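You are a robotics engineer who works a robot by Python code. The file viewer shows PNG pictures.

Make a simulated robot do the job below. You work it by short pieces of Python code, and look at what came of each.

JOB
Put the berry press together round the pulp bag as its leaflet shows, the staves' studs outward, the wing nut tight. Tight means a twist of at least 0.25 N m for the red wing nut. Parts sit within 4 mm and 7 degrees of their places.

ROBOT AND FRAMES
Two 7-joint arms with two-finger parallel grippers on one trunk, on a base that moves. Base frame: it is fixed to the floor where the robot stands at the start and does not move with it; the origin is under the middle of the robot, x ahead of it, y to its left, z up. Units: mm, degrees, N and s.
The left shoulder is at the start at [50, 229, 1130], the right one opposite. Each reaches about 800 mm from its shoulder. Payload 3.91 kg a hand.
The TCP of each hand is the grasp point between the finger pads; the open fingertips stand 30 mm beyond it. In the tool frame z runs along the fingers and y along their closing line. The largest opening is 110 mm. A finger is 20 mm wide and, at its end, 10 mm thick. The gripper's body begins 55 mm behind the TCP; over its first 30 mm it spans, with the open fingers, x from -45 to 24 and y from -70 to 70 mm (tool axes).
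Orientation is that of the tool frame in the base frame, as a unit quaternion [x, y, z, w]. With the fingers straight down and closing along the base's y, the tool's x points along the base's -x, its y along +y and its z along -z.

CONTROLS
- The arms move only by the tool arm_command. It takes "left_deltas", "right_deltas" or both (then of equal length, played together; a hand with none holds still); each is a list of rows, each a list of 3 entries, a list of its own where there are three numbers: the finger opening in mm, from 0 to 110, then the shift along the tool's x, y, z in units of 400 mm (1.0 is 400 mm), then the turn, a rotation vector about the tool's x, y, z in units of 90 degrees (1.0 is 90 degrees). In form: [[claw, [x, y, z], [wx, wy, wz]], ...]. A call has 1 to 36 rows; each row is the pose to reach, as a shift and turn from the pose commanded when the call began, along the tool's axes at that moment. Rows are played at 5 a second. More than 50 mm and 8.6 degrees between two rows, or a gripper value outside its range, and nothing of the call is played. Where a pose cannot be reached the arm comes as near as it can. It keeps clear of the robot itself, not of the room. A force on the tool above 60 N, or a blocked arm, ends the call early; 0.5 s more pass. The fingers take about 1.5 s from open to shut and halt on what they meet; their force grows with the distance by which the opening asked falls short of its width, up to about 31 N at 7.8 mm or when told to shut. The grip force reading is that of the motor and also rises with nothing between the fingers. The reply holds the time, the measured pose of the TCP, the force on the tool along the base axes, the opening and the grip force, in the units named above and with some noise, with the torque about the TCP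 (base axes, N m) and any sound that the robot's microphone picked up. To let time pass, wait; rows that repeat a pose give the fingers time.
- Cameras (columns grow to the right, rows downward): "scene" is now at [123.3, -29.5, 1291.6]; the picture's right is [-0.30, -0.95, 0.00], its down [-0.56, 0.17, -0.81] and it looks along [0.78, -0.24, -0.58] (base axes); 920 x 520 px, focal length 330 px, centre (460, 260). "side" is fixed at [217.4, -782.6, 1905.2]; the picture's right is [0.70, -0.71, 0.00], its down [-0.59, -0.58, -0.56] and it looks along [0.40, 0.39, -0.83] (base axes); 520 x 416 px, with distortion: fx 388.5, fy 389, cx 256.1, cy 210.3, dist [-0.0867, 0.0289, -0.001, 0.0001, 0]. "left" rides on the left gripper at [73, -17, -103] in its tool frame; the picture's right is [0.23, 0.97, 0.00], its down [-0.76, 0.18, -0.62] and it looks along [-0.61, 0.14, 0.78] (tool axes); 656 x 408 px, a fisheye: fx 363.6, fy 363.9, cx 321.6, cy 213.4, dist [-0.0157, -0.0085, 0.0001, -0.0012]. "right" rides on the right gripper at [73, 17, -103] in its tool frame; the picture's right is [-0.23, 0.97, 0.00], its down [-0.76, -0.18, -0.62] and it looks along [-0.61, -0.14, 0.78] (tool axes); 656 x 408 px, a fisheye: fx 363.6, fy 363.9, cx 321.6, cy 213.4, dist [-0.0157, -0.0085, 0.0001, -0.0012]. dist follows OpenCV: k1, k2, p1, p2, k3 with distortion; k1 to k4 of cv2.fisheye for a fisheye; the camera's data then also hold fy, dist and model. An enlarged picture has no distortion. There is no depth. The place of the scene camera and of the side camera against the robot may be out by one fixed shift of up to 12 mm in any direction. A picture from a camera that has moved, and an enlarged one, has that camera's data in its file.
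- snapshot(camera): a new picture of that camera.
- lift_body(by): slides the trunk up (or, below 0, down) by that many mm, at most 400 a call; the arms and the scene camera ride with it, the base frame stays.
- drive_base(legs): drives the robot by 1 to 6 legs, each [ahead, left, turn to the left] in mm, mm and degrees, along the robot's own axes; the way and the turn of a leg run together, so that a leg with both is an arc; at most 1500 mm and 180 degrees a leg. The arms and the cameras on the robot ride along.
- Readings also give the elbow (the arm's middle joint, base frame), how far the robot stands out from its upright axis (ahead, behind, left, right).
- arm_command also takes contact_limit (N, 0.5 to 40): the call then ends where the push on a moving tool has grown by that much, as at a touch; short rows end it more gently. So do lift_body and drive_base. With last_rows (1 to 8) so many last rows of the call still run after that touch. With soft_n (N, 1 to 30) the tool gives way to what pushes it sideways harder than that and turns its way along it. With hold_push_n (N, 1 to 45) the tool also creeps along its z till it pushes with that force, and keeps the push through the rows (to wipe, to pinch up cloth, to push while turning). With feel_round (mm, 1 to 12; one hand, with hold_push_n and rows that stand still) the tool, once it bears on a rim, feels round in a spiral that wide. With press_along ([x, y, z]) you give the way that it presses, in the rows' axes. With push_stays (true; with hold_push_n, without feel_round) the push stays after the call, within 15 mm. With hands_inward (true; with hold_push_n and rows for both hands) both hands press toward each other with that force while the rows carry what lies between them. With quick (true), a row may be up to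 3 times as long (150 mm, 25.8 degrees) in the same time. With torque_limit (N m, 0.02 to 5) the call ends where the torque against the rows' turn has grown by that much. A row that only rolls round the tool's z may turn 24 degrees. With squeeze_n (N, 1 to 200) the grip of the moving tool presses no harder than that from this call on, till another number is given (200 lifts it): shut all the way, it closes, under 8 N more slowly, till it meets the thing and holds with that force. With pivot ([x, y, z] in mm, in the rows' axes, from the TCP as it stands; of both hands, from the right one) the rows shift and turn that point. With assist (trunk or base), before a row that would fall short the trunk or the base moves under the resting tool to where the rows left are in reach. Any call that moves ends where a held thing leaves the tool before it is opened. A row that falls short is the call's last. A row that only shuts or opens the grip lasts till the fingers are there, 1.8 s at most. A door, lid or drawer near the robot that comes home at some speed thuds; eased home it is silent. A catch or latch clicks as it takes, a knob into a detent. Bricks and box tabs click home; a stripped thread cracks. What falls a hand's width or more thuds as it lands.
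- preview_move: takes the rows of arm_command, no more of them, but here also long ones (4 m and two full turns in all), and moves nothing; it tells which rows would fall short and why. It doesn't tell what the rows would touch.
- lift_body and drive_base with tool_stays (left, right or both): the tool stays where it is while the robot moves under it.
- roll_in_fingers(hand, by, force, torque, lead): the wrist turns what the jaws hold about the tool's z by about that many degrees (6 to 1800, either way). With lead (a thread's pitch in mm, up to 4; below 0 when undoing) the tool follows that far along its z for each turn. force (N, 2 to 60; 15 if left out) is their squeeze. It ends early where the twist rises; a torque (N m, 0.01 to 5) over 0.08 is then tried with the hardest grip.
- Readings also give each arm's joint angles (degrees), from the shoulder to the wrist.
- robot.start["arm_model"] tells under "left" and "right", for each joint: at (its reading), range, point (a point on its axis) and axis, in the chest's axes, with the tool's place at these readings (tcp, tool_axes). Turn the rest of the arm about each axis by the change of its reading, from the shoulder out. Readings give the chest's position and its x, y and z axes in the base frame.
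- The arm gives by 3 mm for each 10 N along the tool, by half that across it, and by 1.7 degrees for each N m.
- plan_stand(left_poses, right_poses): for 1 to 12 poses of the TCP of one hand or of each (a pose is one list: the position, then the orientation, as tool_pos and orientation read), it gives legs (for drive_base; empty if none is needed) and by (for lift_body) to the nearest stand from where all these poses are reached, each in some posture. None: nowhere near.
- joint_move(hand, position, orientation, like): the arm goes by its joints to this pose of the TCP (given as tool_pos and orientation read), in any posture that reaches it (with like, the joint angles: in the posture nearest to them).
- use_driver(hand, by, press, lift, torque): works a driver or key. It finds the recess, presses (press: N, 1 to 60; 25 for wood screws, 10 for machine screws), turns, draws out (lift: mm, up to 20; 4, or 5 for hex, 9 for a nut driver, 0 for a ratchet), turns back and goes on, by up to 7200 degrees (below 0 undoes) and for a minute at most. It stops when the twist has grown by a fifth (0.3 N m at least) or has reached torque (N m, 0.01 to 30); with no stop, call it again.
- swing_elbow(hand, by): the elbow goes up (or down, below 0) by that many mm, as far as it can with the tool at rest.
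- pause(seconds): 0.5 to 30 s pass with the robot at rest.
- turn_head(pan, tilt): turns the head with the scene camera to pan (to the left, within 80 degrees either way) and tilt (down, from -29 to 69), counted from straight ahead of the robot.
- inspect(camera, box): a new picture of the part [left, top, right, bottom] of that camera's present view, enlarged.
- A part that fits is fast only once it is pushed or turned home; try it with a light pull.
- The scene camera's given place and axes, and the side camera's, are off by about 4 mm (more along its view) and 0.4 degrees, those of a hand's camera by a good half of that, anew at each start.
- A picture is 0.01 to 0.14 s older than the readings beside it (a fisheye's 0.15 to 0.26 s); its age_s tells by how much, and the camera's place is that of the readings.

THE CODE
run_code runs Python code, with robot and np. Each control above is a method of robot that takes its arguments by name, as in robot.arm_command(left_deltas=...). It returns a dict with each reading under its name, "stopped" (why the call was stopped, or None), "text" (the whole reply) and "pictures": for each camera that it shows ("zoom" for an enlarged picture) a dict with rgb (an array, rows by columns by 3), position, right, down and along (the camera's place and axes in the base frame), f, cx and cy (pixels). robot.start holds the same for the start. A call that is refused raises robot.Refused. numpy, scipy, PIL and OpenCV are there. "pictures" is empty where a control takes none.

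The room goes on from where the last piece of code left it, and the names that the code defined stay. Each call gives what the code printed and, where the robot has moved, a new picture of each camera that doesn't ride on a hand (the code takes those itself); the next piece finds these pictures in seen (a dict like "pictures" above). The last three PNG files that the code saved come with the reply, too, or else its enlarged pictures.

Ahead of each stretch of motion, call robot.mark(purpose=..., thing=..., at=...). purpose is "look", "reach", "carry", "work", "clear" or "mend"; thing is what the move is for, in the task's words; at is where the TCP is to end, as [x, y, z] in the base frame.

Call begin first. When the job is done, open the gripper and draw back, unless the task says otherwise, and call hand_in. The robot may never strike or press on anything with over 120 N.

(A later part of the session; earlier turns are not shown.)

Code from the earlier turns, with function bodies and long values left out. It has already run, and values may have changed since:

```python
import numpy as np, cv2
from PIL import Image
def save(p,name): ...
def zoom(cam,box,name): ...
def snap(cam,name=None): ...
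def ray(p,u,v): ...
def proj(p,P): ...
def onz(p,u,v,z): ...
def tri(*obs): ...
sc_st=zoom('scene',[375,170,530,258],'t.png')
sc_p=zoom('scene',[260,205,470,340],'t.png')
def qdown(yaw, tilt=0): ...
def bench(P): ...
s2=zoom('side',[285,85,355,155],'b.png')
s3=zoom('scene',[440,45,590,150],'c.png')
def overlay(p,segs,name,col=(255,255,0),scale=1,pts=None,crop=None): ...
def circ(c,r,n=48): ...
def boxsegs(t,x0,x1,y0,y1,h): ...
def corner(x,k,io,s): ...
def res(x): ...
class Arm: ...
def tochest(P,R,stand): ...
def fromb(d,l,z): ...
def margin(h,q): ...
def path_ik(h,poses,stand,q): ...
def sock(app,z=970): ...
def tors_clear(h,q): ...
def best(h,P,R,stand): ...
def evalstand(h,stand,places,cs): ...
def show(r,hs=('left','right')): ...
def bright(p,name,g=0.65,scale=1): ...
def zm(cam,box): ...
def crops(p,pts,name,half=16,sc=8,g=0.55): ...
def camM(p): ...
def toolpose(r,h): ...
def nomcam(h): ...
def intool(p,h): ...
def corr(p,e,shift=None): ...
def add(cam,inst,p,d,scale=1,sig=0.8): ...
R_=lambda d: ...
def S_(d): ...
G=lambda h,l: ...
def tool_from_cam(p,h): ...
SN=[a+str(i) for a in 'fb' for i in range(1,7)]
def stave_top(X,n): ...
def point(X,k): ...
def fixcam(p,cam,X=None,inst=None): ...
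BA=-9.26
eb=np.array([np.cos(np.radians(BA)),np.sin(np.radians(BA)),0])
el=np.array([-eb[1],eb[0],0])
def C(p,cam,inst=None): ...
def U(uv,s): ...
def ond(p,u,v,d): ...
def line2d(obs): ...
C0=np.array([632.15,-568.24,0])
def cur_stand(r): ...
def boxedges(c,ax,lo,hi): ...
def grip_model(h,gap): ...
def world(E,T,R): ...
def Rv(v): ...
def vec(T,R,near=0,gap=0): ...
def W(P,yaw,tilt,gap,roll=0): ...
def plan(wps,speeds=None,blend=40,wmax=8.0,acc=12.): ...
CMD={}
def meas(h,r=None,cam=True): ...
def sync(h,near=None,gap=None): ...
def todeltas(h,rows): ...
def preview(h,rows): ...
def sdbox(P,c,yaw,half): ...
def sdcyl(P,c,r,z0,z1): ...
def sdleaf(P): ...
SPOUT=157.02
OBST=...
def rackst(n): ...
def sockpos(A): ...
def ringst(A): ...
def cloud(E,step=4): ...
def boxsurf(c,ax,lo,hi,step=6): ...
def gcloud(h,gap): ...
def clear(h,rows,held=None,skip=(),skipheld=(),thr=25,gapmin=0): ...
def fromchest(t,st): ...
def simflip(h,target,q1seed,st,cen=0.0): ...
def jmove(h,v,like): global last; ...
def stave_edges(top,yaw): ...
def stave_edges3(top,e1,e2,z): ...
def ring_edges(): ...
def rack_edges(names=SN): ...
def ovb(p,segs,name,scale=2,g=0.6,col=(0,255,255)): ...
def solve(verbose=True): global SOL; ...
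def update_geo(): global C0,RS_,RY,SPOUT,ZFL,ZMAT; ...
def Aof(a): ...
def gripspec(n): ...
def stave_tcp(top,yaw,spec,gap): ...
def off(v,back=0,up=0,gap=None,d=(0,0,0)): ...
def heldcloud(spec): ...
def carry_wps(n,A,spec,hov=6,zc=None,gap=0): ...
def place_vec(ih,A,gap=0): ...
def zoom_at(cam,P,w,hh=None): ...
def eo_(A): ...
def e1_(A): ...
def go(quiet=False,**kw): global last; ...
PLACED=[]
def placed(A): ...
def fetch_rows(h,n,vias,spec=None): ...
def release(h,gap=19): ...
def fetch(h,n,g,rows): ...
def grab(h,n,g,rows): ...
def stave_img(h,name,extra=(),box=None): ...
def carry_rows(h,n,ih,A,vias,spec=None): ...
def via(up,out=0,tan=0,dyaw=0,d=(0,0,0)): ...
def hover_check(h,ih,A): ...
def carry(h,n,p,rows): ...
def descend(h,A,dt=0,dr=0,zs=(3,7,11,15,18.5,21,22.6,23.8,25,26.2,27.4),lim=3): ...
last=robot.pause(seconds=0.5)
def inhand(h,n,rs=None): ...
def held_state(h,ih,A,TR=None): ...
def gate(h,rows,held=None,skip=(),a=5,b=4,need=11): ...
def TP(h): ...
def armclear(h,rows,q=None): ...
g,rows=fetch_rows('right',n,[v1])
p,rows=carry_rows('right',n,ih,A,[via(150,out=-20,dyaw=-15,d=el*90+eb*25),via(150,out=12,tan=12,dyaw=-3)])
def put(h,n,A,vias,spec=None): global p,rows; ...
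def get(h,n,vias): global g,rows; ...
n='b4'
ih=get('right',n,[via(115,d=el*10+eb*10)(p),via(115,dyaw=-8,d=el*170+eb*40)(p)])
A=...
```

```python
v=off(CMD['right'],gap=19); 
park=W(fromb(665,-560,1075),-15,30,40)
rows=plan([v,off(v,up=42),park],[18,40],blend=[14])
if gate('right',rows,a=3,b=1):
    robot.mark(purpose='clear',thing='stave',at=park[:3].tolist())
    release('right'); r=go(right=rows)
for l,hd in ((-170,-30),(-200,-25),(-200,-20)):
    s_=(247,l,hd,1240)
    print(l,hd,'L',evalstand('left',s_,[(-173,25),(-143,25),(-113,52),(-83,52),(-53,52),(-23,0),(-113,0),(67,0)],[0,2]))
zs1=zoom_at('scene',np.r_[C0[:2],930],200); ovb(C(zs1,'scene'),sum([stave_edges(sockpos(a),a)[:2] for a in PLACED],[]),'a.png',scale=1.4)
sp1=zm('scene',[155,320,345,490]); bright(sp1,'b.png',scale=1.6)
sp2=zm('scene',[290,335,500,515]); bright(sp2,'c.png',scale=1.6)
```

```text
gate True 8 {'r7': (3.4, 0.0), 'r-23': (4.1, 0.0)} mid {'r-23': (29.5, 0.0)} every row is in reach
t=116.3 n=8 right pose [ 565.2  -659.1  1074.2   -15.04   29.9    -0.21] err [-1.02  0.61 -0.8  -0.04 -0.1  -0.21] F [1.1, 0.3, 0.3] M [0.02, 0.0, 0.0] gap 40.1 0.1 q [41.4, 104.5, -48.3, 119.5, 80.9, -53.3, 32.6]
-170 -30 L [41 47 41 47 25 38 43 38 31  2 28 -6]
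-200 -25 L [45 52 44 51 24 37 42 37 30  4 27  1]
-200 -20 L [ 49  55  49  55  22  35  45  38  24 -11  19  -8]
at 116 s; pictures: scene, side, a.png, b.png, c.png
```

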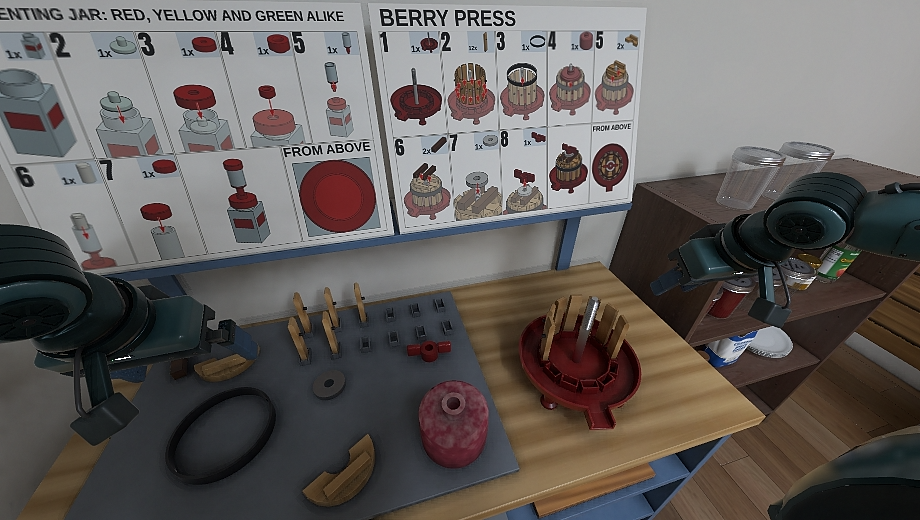

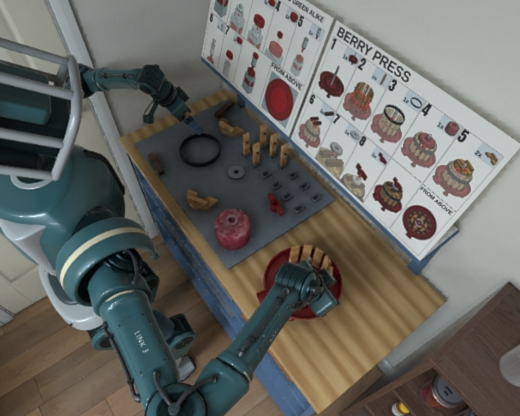

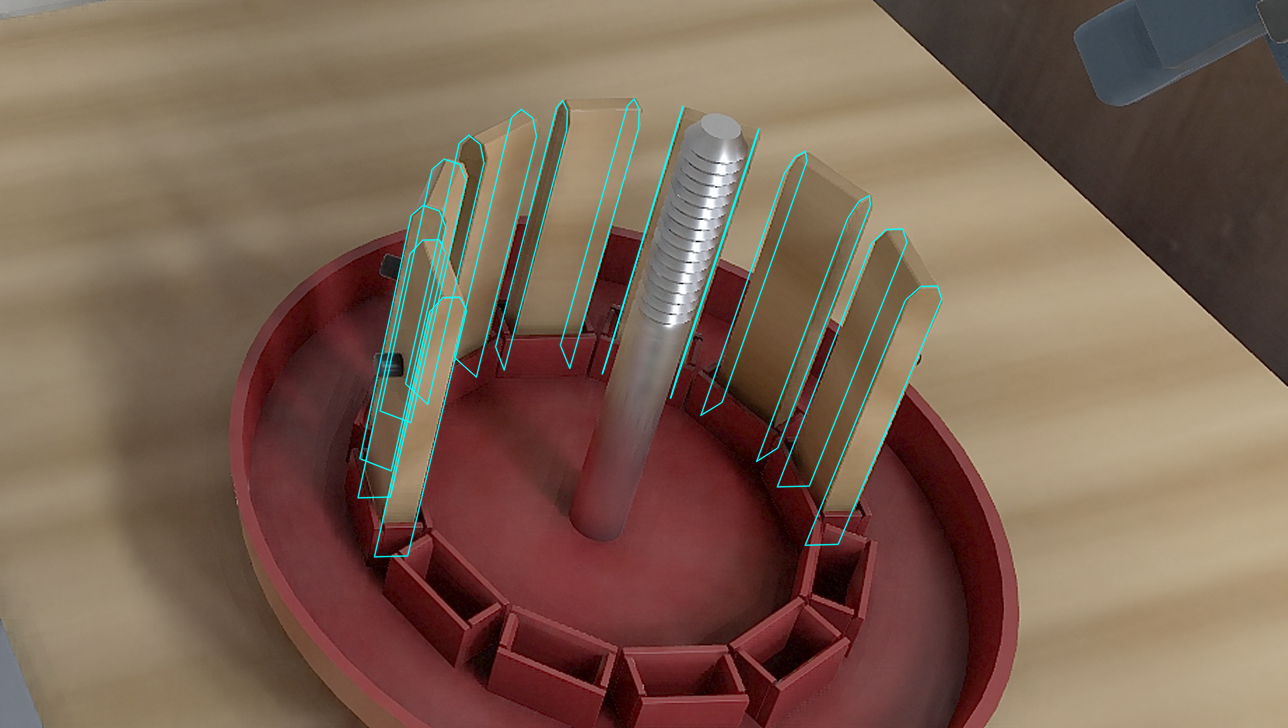

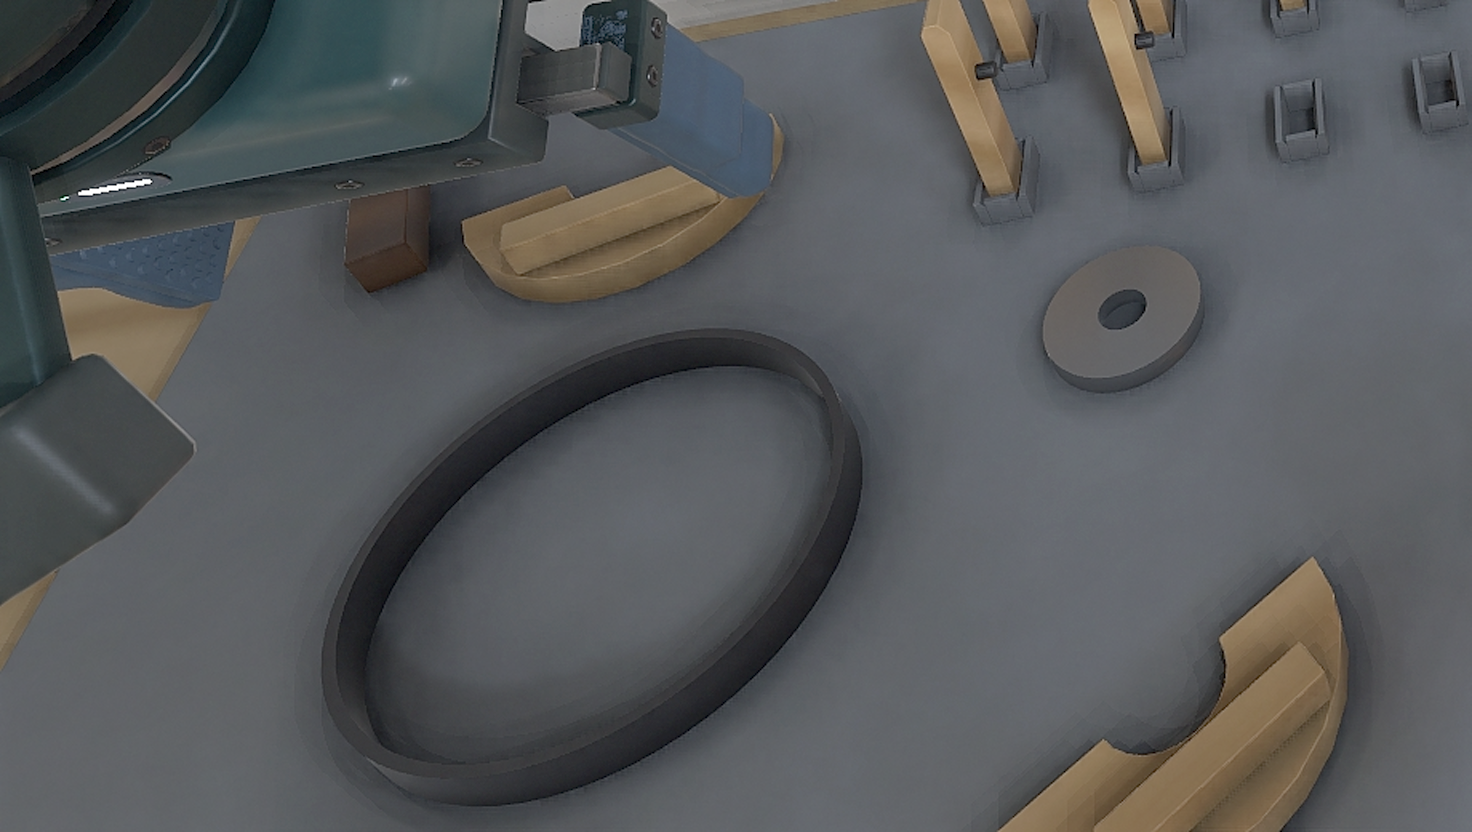

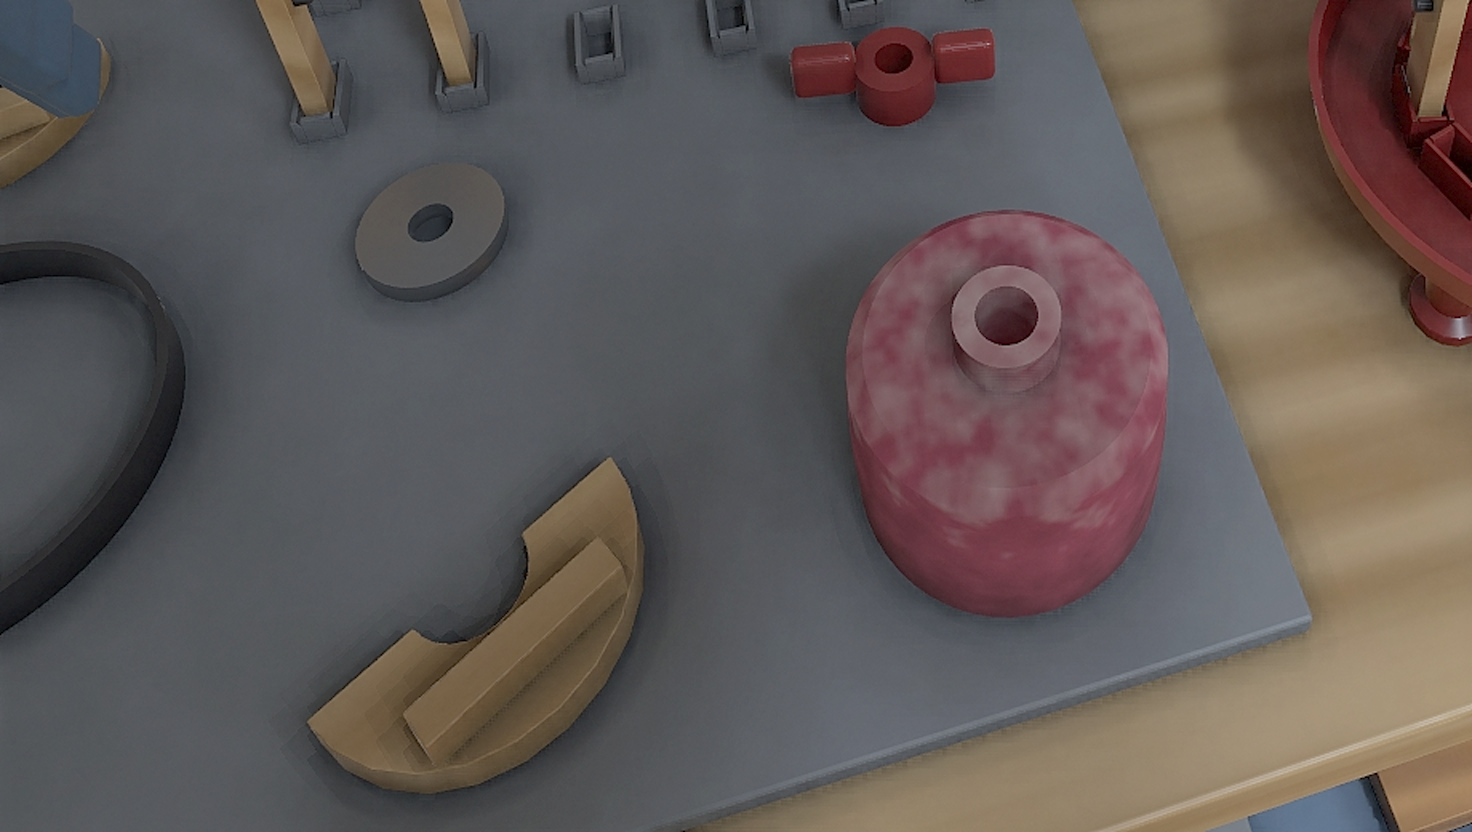

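```python
lp1=zm('left',[325,85,470,195]); bright(lp1,'a.png',scale=2,g=0.5)
dp1=zm('side',[140,125,230,215]); bright(dp1,'b.png',scale=2.6,g=0.55)
bright(sc_p,'c.png',scale=1.6,g=0.55)
```

```text
at 116 s; pictures: a.png, b.png, c.png
```

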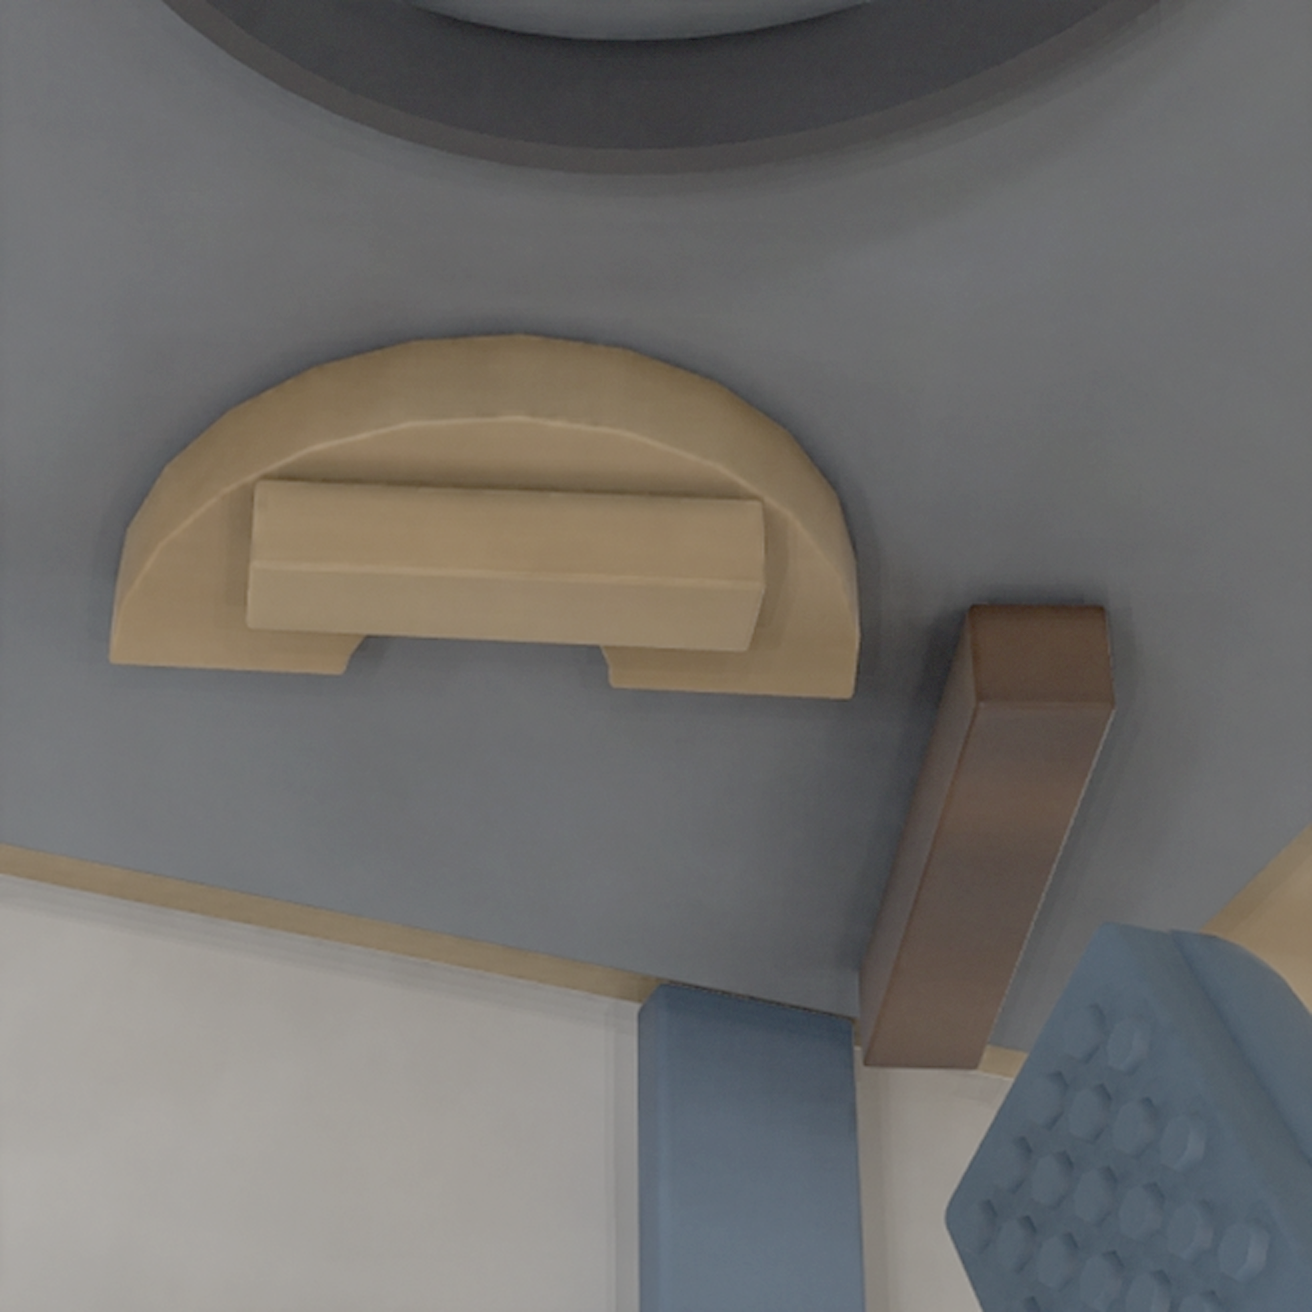

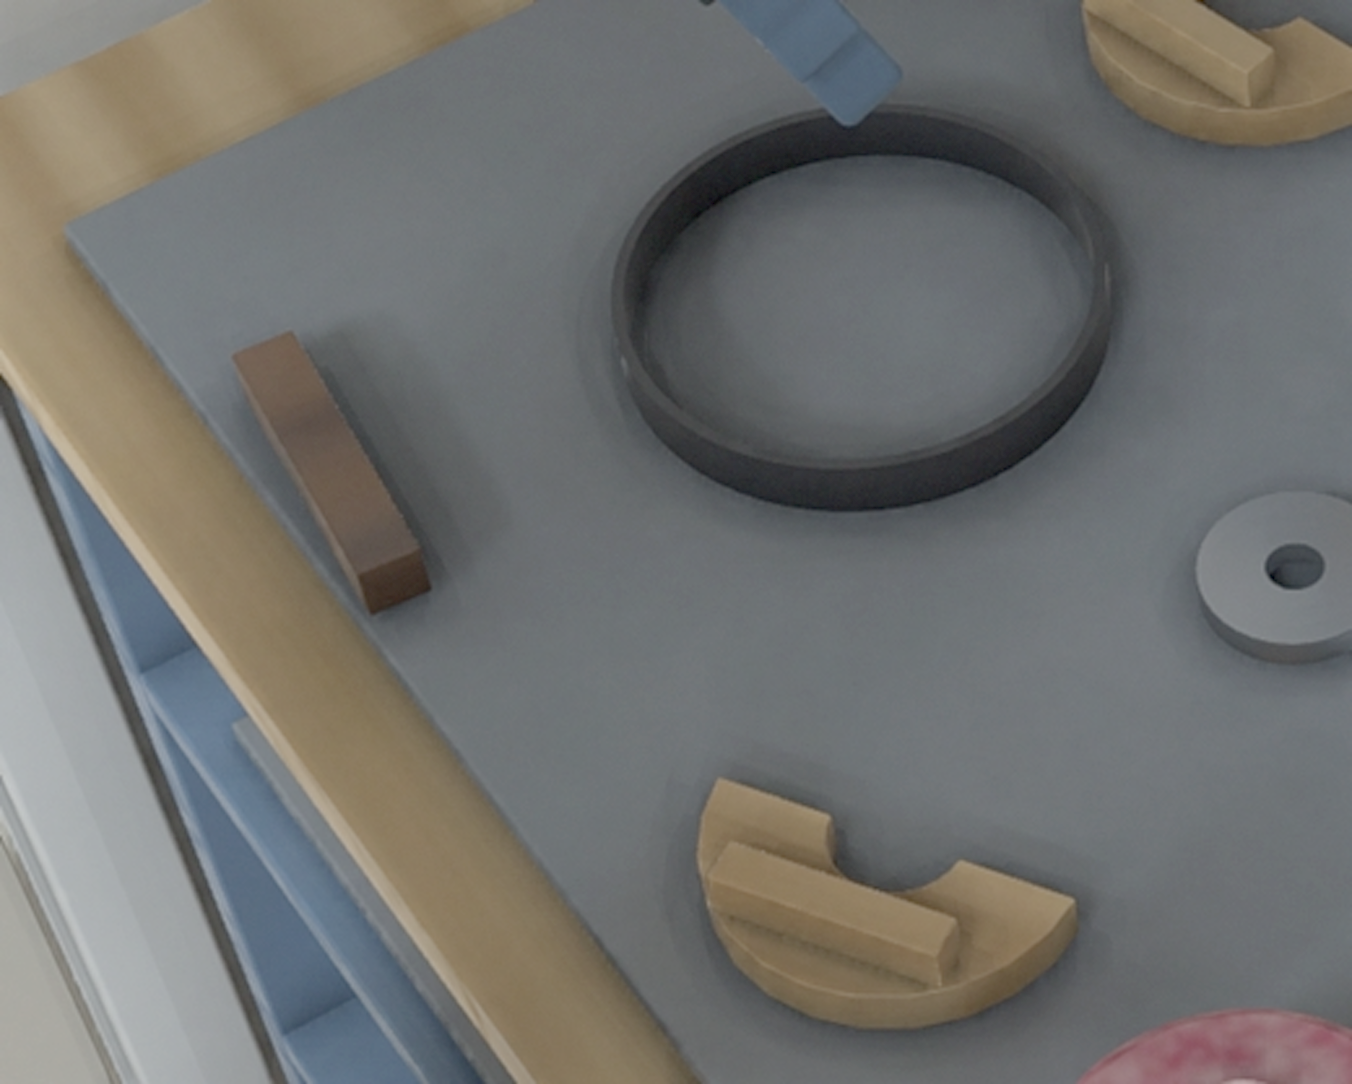

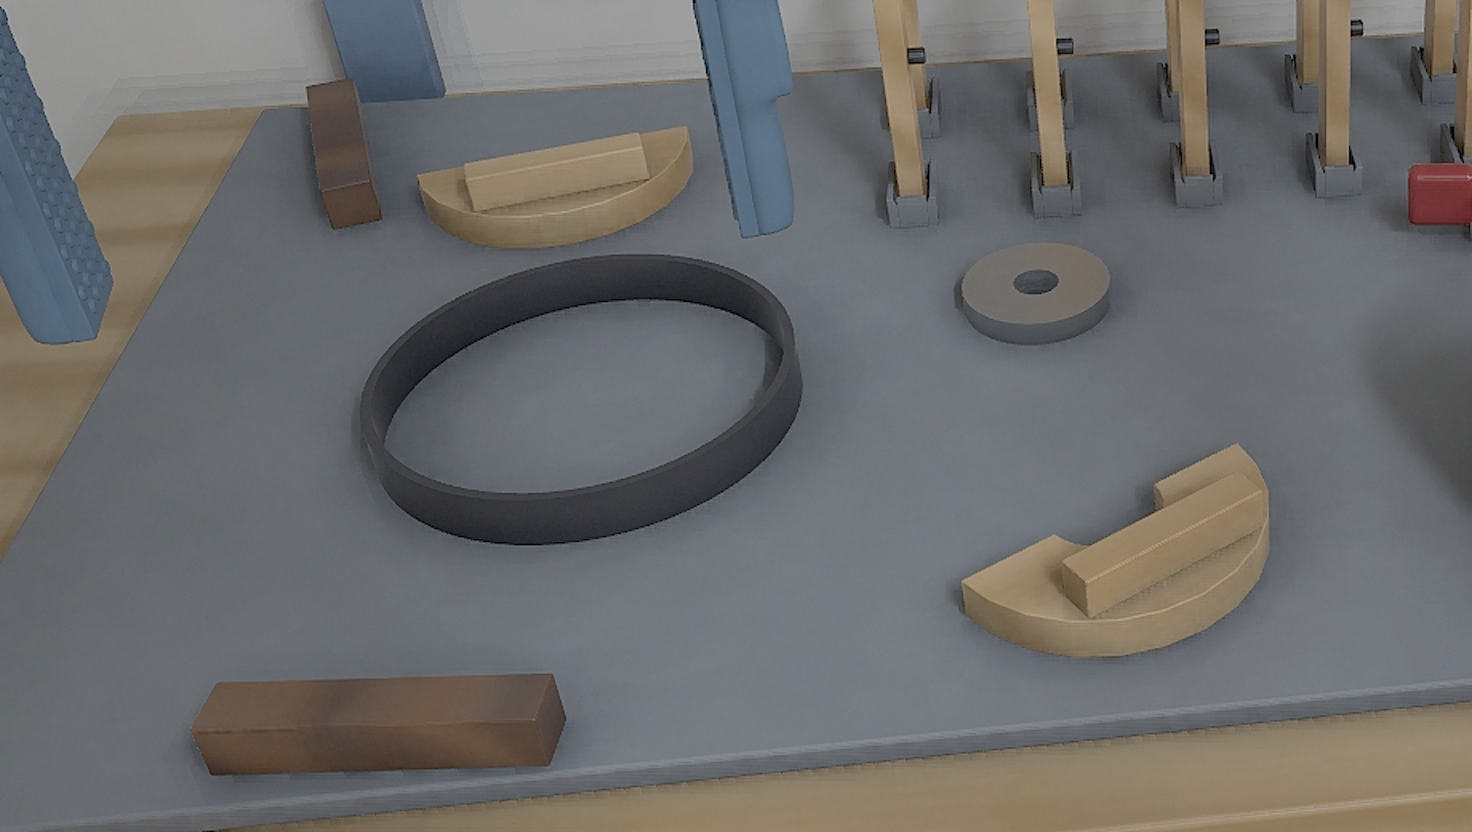

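```python
S0p=C(sc_p,'scene','s0'); SP1=C(sp1,'scene'); SP2=C(sp2,'scene'); DP=C(dp1,'side','d0'); LP1=C(lp1,'left')
def T3(*a):
    X,e=tri(*[(p,*U(uv,s)) for p,s,uv in a]); return X,e
s0=lambda *uv:(S0p,1.6,uv); q2=lambda *uv:(SP2,1.6,uv); q1=lambda *uv:(SP1,1.6,uv); dd=lambda *uv:(DP,2.6,uv); ll=lambda *uv:(LP1,2,uv)
PT={}
for k,a in {'2A':(s0(962,581),q2(307,721),dd(719,779)),'2B':(s0(1238,444),q2(611,458),dd(1075,900)),'2nA':(s0(1056,535),q2(415,630),dd(829,814)),'2nB':(s0(1154,484),q2(522,534),dd(959,860)),
 '2cAo':(s0(1083,582),q2(423,749),dd(708,876)),'2cAi':(s0(1063,563),q2(403,714),dd(734,843)),'2cBo':(s0(1261,491),q2(621,567),dd(939,952)),'2cBi':(s0(1238,474),q2(598,538),dd(956,918)),
 '1A':(s0(418,175),ll(852,697),q1(462,222)),'1B':(s0(686,127),ll(111,661)),'1cAo':(s0(469,180),ll(764,584),q1(505,250)),'1cAi':(s0(464,165),ll(747,651),q1(502,226)),'1cBo':(s0(642,148),ll(252,563)),'1cBi':(s0(638,133),ll(246,627)),
 'Bnl':(s0(321,191),ll(1114,704),q1(345,264)),'Bnr':(s0(371,183),ll(977,703),q1(407,243)),'Bfl':(s0(307,88),ll(978,1068)),'Bfr':(s0(352,80),ll(866,1065)),
 'Aln':(s0(193,733),dd(233,356)),'Alf':(s0(218,684),dd(291,331)),'Arn':(s0(535,721),dd(359,573)),'Arf':(s0(553,674),dd(419,548)),
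 'washer':(s0(1036,281),q2(430,222),dd(1294,566))}.items():
    X,e=T3(*a); PT[k]=X; print(k,X,bench(X),e)
print('bag neck',tri((SP2,*U((1006,316),1.6)),(C(sc_st,'scene','s0'),*U((1255,705),1.5))))
```

```text
2A [623.14 -65.18 847.2 ] [625.51  35.94 847.2 ] [0.1, 0.3, 0.2]
2B [ 665.48 -168.23  847.09] [683.88 -58.95 847.09] [0.2, 0.2, 0.3]
2nA [635.92 -98.24 848.15] [643.44   5.37 848.15] [0.5, 0.5, 0.8]
2nB [ 651.89 -135.18  847.69] [665.14 -28.52 847.69] [0.0, 0.0, 0.0]
2cAo [593.34 -99.6  862.98] [601.63  -2.83 862.98] [0.2, 0.1, 0.2]
2cAi [605.91 -95.28 861.62] [613.35   3.46 861.62] [0.4, 0.4, 0.1]
2cBo [ 620.6  -164.11  862.3 ] [638.92 -62.11 862.3 ] [0.2, 0.8, 0.9]
2cBi [ 631.73 -159.15  862.53] [649.11 -55.42 862.53] [0.6, 0.1, 0.6]
1A [941.03 112.84 848.96] [910.61 262.8  848.96] [0.1, 0.6, 0.6]
1B [947.86   2.9  850.11] [935.04 155.38 850.11] [0.3, 0.3]
1cAo [903.58  88.27 863.27] [877.6  232.52 863.27] [0.2, 0.6, 0.5]
1cAi [916.53  90.3  863.63] [890.05 236.6  863.63] [0.3, 0.6, 0.4]
1cBo [907.13  20.02 864.86] [892.09 165.73 864.86] [0.3, 0.3]
1cBi [919.39  20.91 865.51] [904.05 168.59 865.51] [0.5, 0.5]
Bnl [934.42 149.35 851.26] [898.21 297.77 851.26] [0.4, 1.0, 0.6]
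Bnr [938.26 130.69 849.67] [905.   279.97 849.67] [0.4, 0.6, 0.2]
Bfl [1031.4   162.79  851.28] [991.76 326.63 851.28] [0.7, 0.7]
Bfr [1035.24  144.38  850.49] [998.51 309.08 850.49] [0.7, 0.7]
Aln [620.7  159.65 850.35] [586.93 257.45 850.35] [0.4, 0.4]
Alf [638.82 154.65 851.41] [605.61 255.44 851.41] [0.2, 0.2]
Arn [595.6   64.34 850.88] [577.48 159.34 850.88] [0.3, 0.3]
Arf [613.57  59.11 851.45] [596.06 157.07 851.45] [0.2, 0.2]
washer [ 794.6  -121.25  842.56] [803.76   8.19 842.56] [0.1, 0.2, 0.1]
bag neck (array([ 611.52, -298.52,  926.33]), [0.1, 0.1])
at 116 s; pictures: none, as the robot has not moved
```

```python
fa=zm('scene',[580,125,645,200]); fa2=zm('side',[392,197,446,248])
# leaflet plane from earlier triangulated corners
S3=C(s3,'scene','s0'); S2=C(s2,'side','d0')
LP_=[tri((S3,*a),(S2,*b))[0] for a,b in [((287,423),(86,322)),((309,402),(103,323)),((302,30),(212,49)),((511,29),(354,166)),((605,220),(354,368)),((674,61),(463,294))]]
LP_=np.array([bench(x) for x in LP_]); cf=np.polyfit(LP_[:,2],LP_[:,0],1); print(LP_,cf)
def rectify(p,l0,l1,z0,z1,ppm):
    k=np.sqrt(1+cf[0]**2); W_=int((l0-l1)*ppm); H_=int((z1-z0)*k*ppm)
    L_,Z_=np.meshgrid(np.linspace(l0,l1,W_),np.linspace(z1,z0,H_)); D_=np.polyval(cf,Z_)
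    P=D_[...,None]*eb+L_[...,None]*el+Z_[...,None]*np.array([0,0,1.]); uv=proj(p,P.reshape(-1,3)).reshape(H_,W_,2).astype(np.float32)
    im=cv2.remap(p['rgb'],uv[...,0],uv[...,1],cv2.INTER_CUBIC); return (255*(im/255.)**0.6).astype(np.uint8)
Image.fromarray(rectify(C(fa,'scene'),-528,-628,1125,1225,11)).save('a.png')
Image.fromarray(rectify(C(fa2,'side','d0'),-528,-628,1125,1225,11)).save('b.png')
fb=zm('scene',[385,25,640,225]); Image.fromarray(rectify(C(fb,'scene'),-155,-640,1100,1400,3.2)).save('c.png')
```

```text
[[ 888.15 -162.75 1095.56]
 [ 889.35 -173.22 1103.61]
 [ 935.86 -173.11 1243.99]
 [ 935.45 -264.98 1243.84]
 [ 911.79 -309.05 1172.88]
 [ 930.53 -338.89 1231.74]] [  0.32 533.89]
at 116 s; pictures: a.png, b.png, c.png
```

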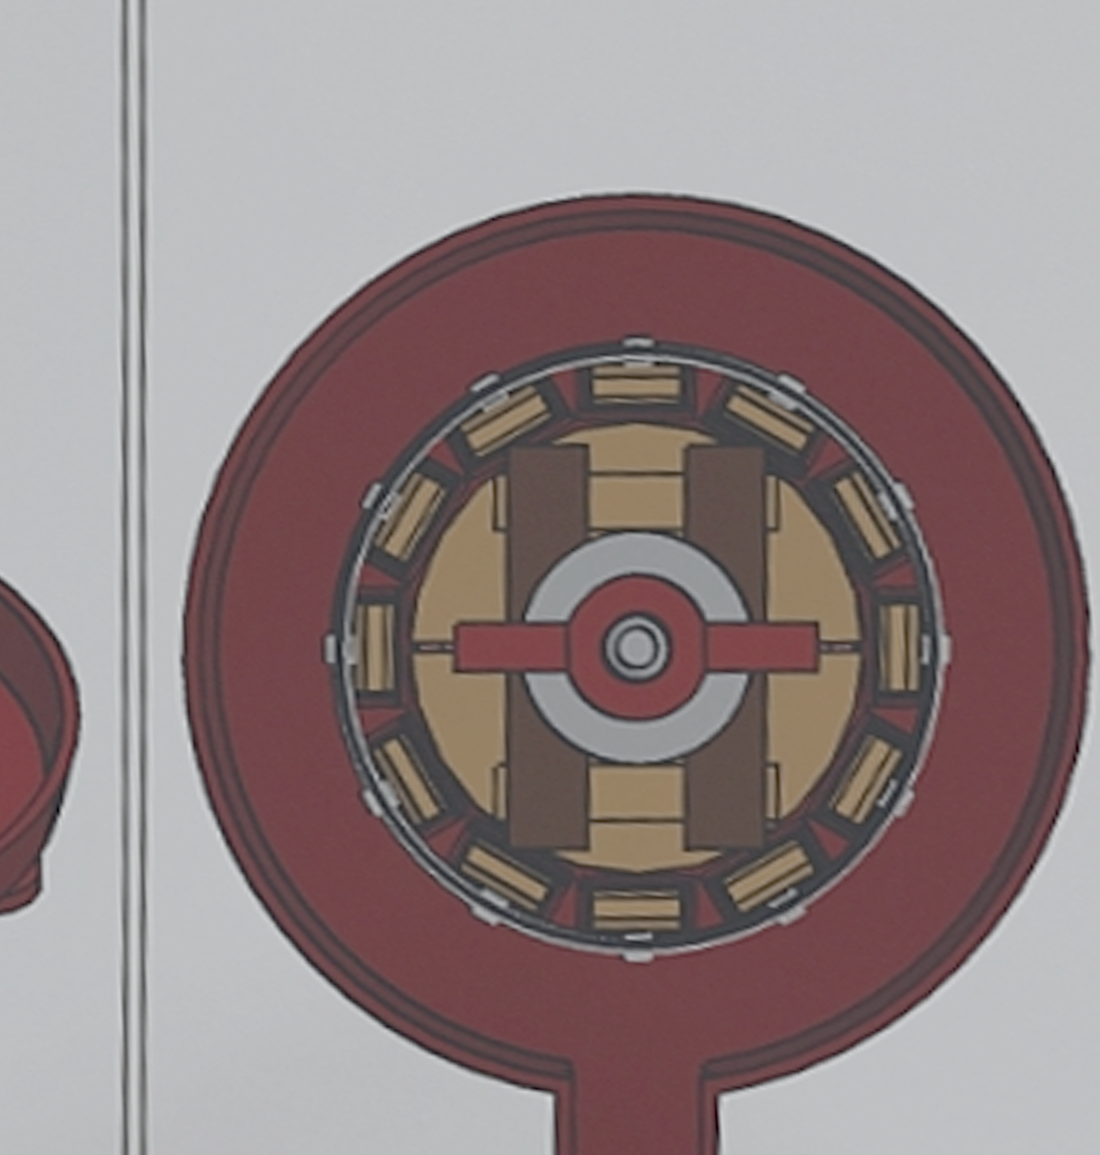

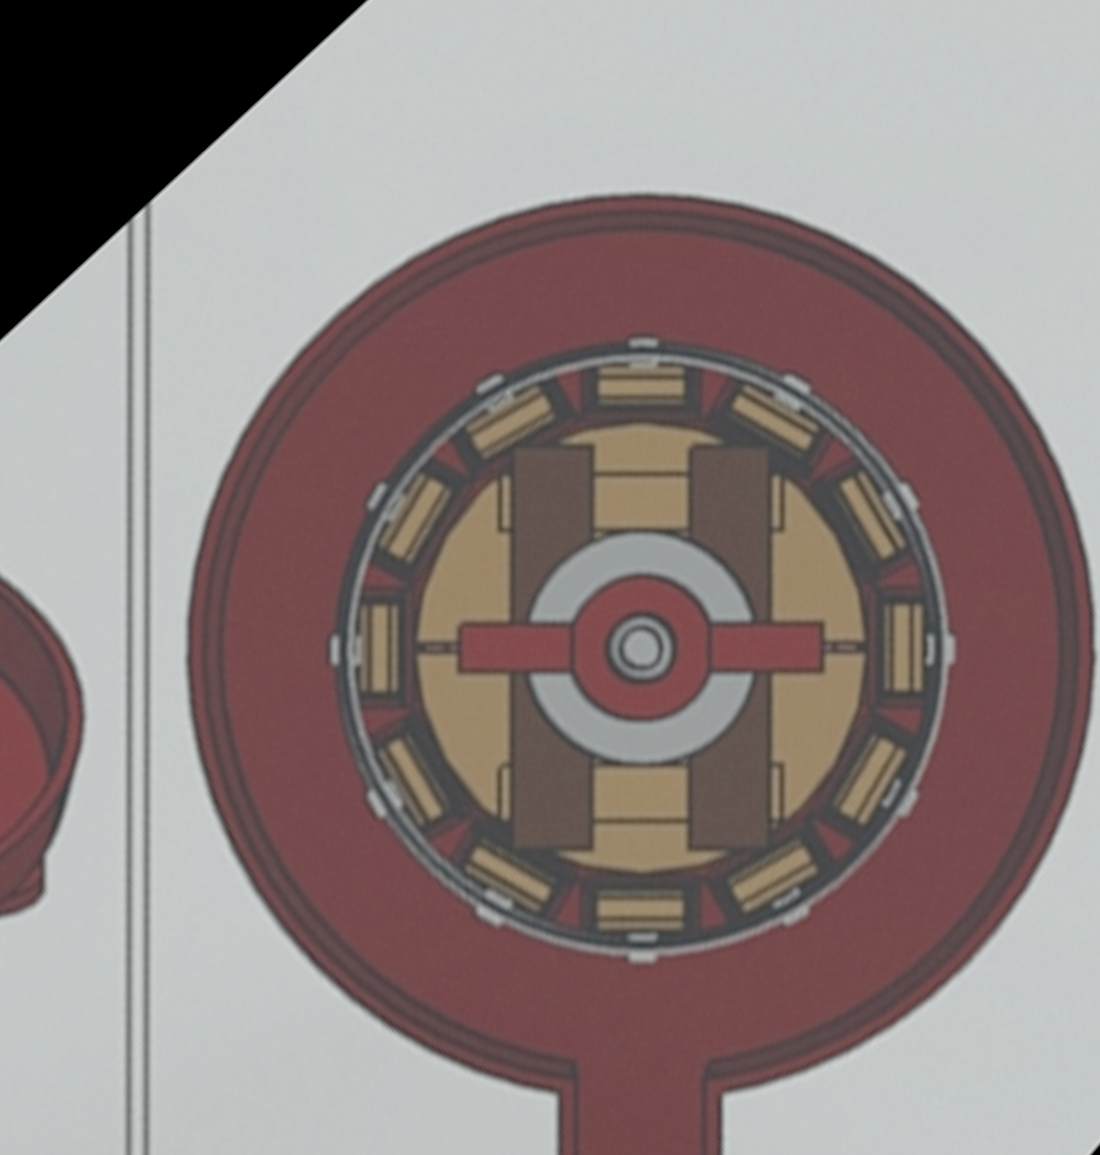

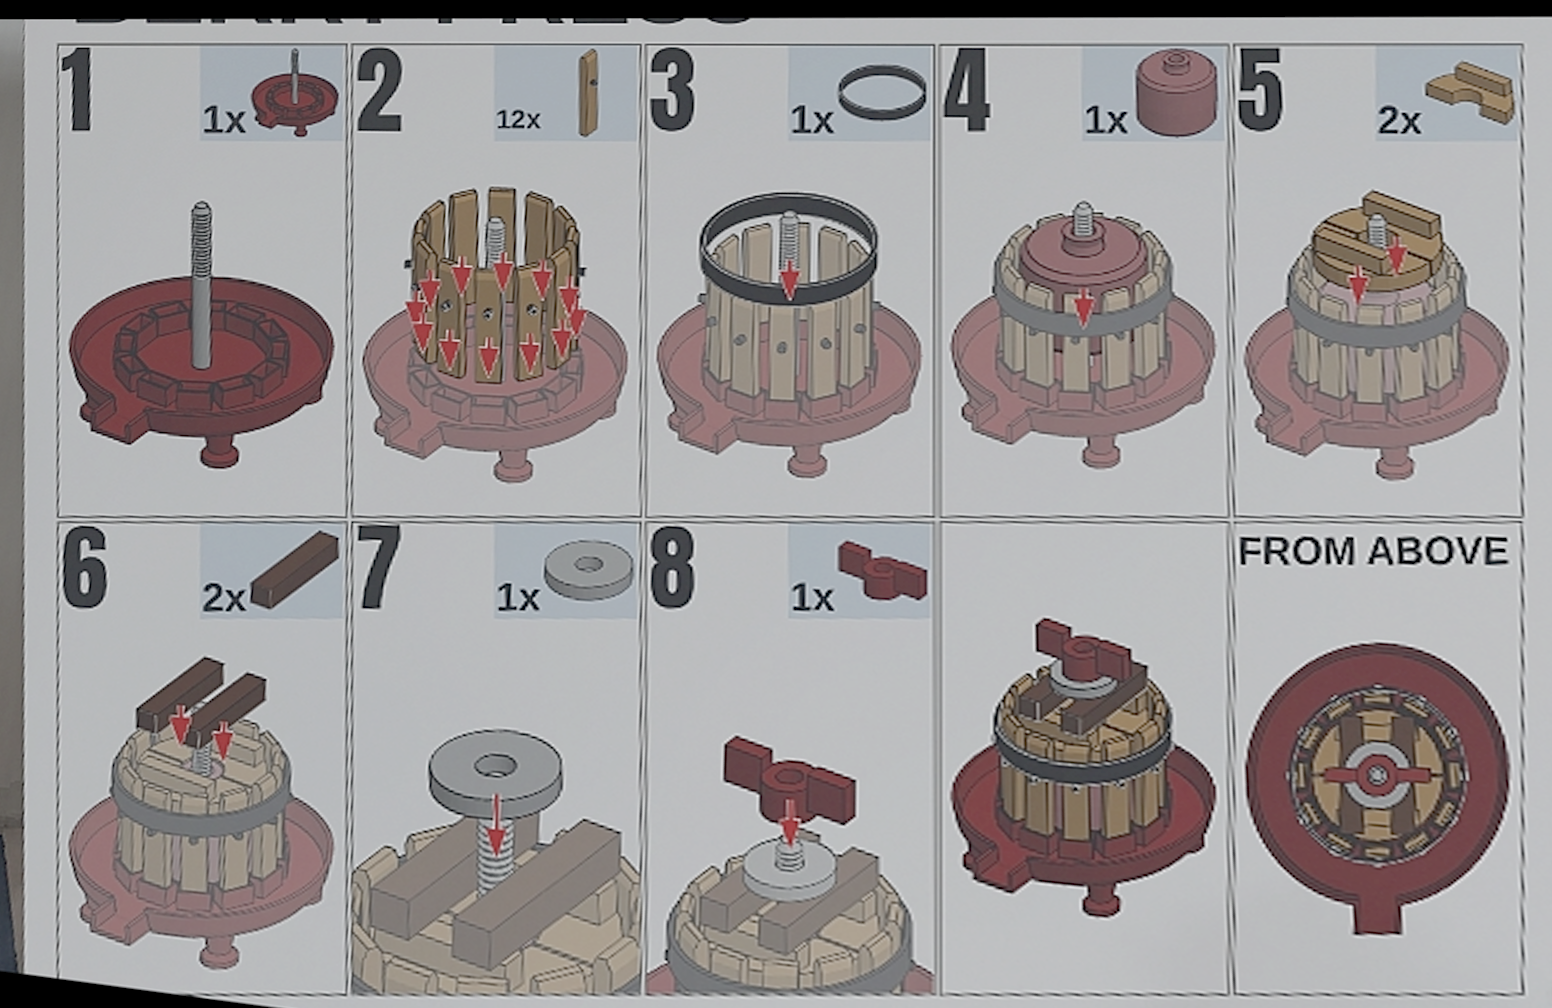

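```python
print(last['robot x, y, heading'],cur_stand(last))
blkB=np.mean([PT[k] for k in ('Bnl','Bnr','Bfl','Bfr')],0); yB=np.degrees(np.arctan2(*((PT['Bfl']+PT['Bfr']-PT['Bnl']-PT['Bnr'])[[1,0]])))
blkA=np.mean([PT[k] for k in ('Aln','Alf','Arn','Arf')],0); yA=np.degrees(np.arctan2(*((PT['Arn']+PT['Arf']-PT['Aln']-PT['Alf'])[[1,0]])))
cl1=np.mean([PT[k] for k in ('1cAo','1cAi','1cBo','1cBi')],0); y1=np.degrees(np.arctan2(*((PT['1B']-PT['1A']+PT['1cBo']-PT['1cAo']+PT['1cBi']-PT['1cAi'])[[1,0]])))
cl2=np.mean([PT[k] for k in ('2cAo','2cAi','2cBo','2cBi')],0); y2=np.degrees(np.arctan2(*((PT['2B']-PT['2A']+PT['2cBo']-PT['2cAo']+PT['2cBi']-PT['2cAi'])[[1,0]])))
print(blkB,bench(blkB),yB,'\n',blkA,bench(blkA),yA,'\n',cl1,bench(cl1),y1,'\n',cl2,bench(cl2),y2)
sp_=e1_(SPOUT)
for s_ in [(238,-215,-27,1240),(238,-190,-32,1240),(238,-215,-27,1180),(238,-250,-20,1240)]:
    o=[best('left',P,qdown(y,t).as_matrix(),s_)[0] for P,y,t in [(blkB+[0,0,10],yB,35),(blkB+[0,0,10],yB,50),(np.r_[C0[:2],1010],-23,35),(np.r_[C0[:2],1010],-23,50),(np.r_[C0[:2],1060],-60,0),(np.r_[C0[:2],1000]-36*sp_,-113,0),(np.r_[C0[:2],1000]+36*sp_,-113,0),(cl1+[0,0,20],y1,45),(cl1+[0,0,20],y1+180,45),(blkA+[0,0,20],yA,0)]]
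    print(s_,np.round(o),evalstand('left',s_,[(-173,25),(-143,25),(-113,52),(-83,52),(-53,52)],[0,2]))
```

```text
[234.8, -142.5, -7.3] (253.10531310817294, -103.82461402005663, 1.7092779726564453, 1235.9)
[984.83 146.8  850.68] [948.37 303.36 850.68] 7.960225612594566 
 [617.17 109.44 851.02] [591.52 207.32 851.02] -104.78105244425454 
 [911.66  54.88 864.32] [890.95 200.86 864.32] -86.93902498147455 
 [ 612.89 -129.53  862.36] [625.75 -29.22 862.36] -67.59147988529091
(238, -215, -27, 1240) [15. 27. 29. 21. 27. 25. 31. -4. 20. 29.] [47 53 44 51 24 37 39 33 35]
(238, -190, -32, 1240) [27. 35. 29. 20. 27. 28. 31. -2. 23. 26.] [43 49 41 47 25 38 39 33 36]
(238, -215, -27, 1180) [28. 39. 29. 22. 23. 25. 28. -2. 21. 23.] [43 48 41 45 20 33 38 32 36]
(238, -250, -20, 1240) [-2.  7. 30. 23. 25. 21. 28. -7. -9. 36.] [54 61 50 57 23 36 41 33 33]
at 116 s; pictures: none, as the robot has not moved
```

```python
def leg_to(d,l,hd):
    s=cur_stand(last); x,y,h0=last['robot x, y, heading']; h0=s[2]+BA
    D=fromb(d-s[0],l-s[1],0)[:2]; th=np.radians(hd-s[2]); a=np.radians(h0)+th/2
    v=np.array([[np.cos(a),np.sin(a)],[-np.sin(a),np.cos(a)]])@D; k=(th/2)/np.sin(th/2) if abs(th)>1e-6 else 1
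    return [float(v[0]*k),float(v[1]*k),float(np.degrees(th))]
def ride(h,s0,s1,n=8):
    out=[]
    for u in np.linspace(0,1,n):
        s=tuple(np.array(s0)*(1-u)+np.array(s1)*u); v=CMD[h].copy(); t,_=tochest(v[:3],np.eye(3),s0); v[:3]=fromchest(t,s); v[3]+=s[2]-s0[2]; out.append(v)
    return np.array(out)
s0_=cur_stand(last); s1_=(238,-200,-30,s0_[3]); leg=leg_to(*s1_[:3]); print(leg)
for h in ('left','right'):
    rr=ride(h,s0_,s1_); print(h,clear(h,rr,thr=80),bench(rr[-1][:3]), bench(fromchest(tochest(np.array(last[h+'_elbow']),np.eye(3),s0_)[0],s1_)))
print('brown shelf',[bench(onz(C(snap('scene'),'scene'),u,v,z)) for (u,v) in [(741,243),(637,184)] for z in (950,1000)])
```

```text
[8.970347288360651, -98.19913607751792, -31.709277972656448]
left {} [ 730.57 -252.99 1080.  ] [ 677.69   73.31 1154.9 ]
right {'rod': (77.6, 0.0), 'r-23': (74.8, 0.0)} [ 348.64 -804.58 1075.  ] [ -14.   -669.01 1291.4 ]
brown shelf [array([ 861.82, -995.77,  950.  ]), array([ 806.96, -897.89, 1000.  ]), array([ 1252.62, -1006.44,   950.  ]), array([1153.59, -907.35, 1000.  ])]
at 116 s; pictures: none, as the robot has not moved
```

```python
robot.mark(purpose='reach',thing='stave',at=stave_tcp(stave_top(SOL,'f2')[0],RY,gripspec('f2'),30)[:3].tolist())
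last=robot.drive_base(legs=[leg]); show(last); s2_=cur_stand(last); print(s2_)
def resync(h):
    c=CMD[h]; T,R=toolpose(last,h); near=vec(T,R,c[3])[3]
    a=vec(*tool_from_cam(snap(h),h),near,c[6]); b=vec(T,R,near,c[6]); 
    pred=ride(h,s0_,s2_,2)[-1]; print(h,a[:6],b[:6],pred[:6]); CMD[h]=(a+b+pred)/3
for h in ('left','right'): resync(h)
```

```text
t 118.3 stopped None base [200.3, -233.2, -39.6] chest [202.2, -233.8, 1235.2]
  left [679.8, -367.7, 1080.1] [0.344, 0.914, -0.076, 0.203] F [-0.8, 0.3, 0.2] M [-0.01, 0.05, -0.03] gap 109.8 0.1 q [64.6, 50.2, -56.9, 123.1, 60.4, -97.7, 59.8]
  right [213.0, -849.9, 1075.1] [0.384, 0.886, -0.101, 0.238] F [-0.3, 1.0, -0.8] M [-0.01, 0.0, -0.01] gap 40.1 0.0 q [41.4, 104.5, -48.3, 119.7, 80.8, -53.3, 32.8]
(237.1868760239652, -198.2162098366129, -30.184620599944772, 1235.2)
left [ 680.61 -367.94 1079.66  -41.27   24.91    0.11] [ 679.8  -367.7  1080.1   -41.26   25.03   -0.05] [ 679.4  -366.9  1079.3   -41.15   25.      0.  ]
right [ 211.76 -848.5  1076.    -46.9    29.89   -0.18] [ 213.   -849.9  1075.1   -46.93   29.98   -0.25] [ 212.13 -848.34 1074.3   -46.89   30.      0.  ]
at 118 s; pictures: scene, side
```

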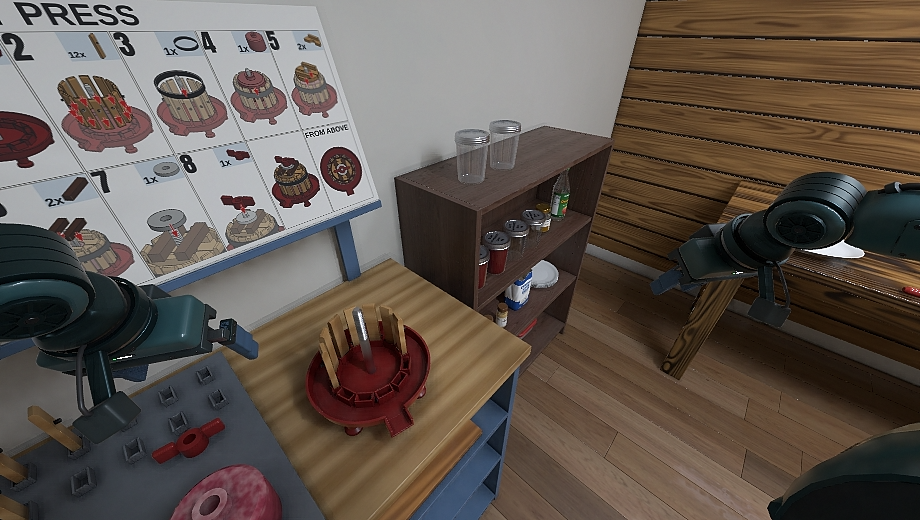

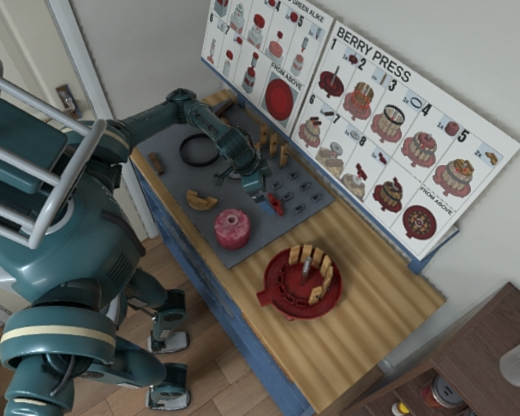

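```python
robot.mark(purpose='look',thing='staves',at=CMD['left'][:3].tolist())
last=robot.turn_head(pan=28,tilt=44)
zs2=zoom_at('scene',np.r_[C0[:2],920],230); ovb(C(zs2,'scene'),ring_edges()+sum([stave_edges(sockpos(a),a)[:2] for a in PLACED],[]),'a.png',scale=1.4)
pl3=snap('left'); ovb(C(pl3,'left'),ring_edges()+rack_edges([k for k in SN if k in OBST]),'b.png',scale=2)
```

```text
at 120 s; pictures: scene, side, a.png, b.png
```

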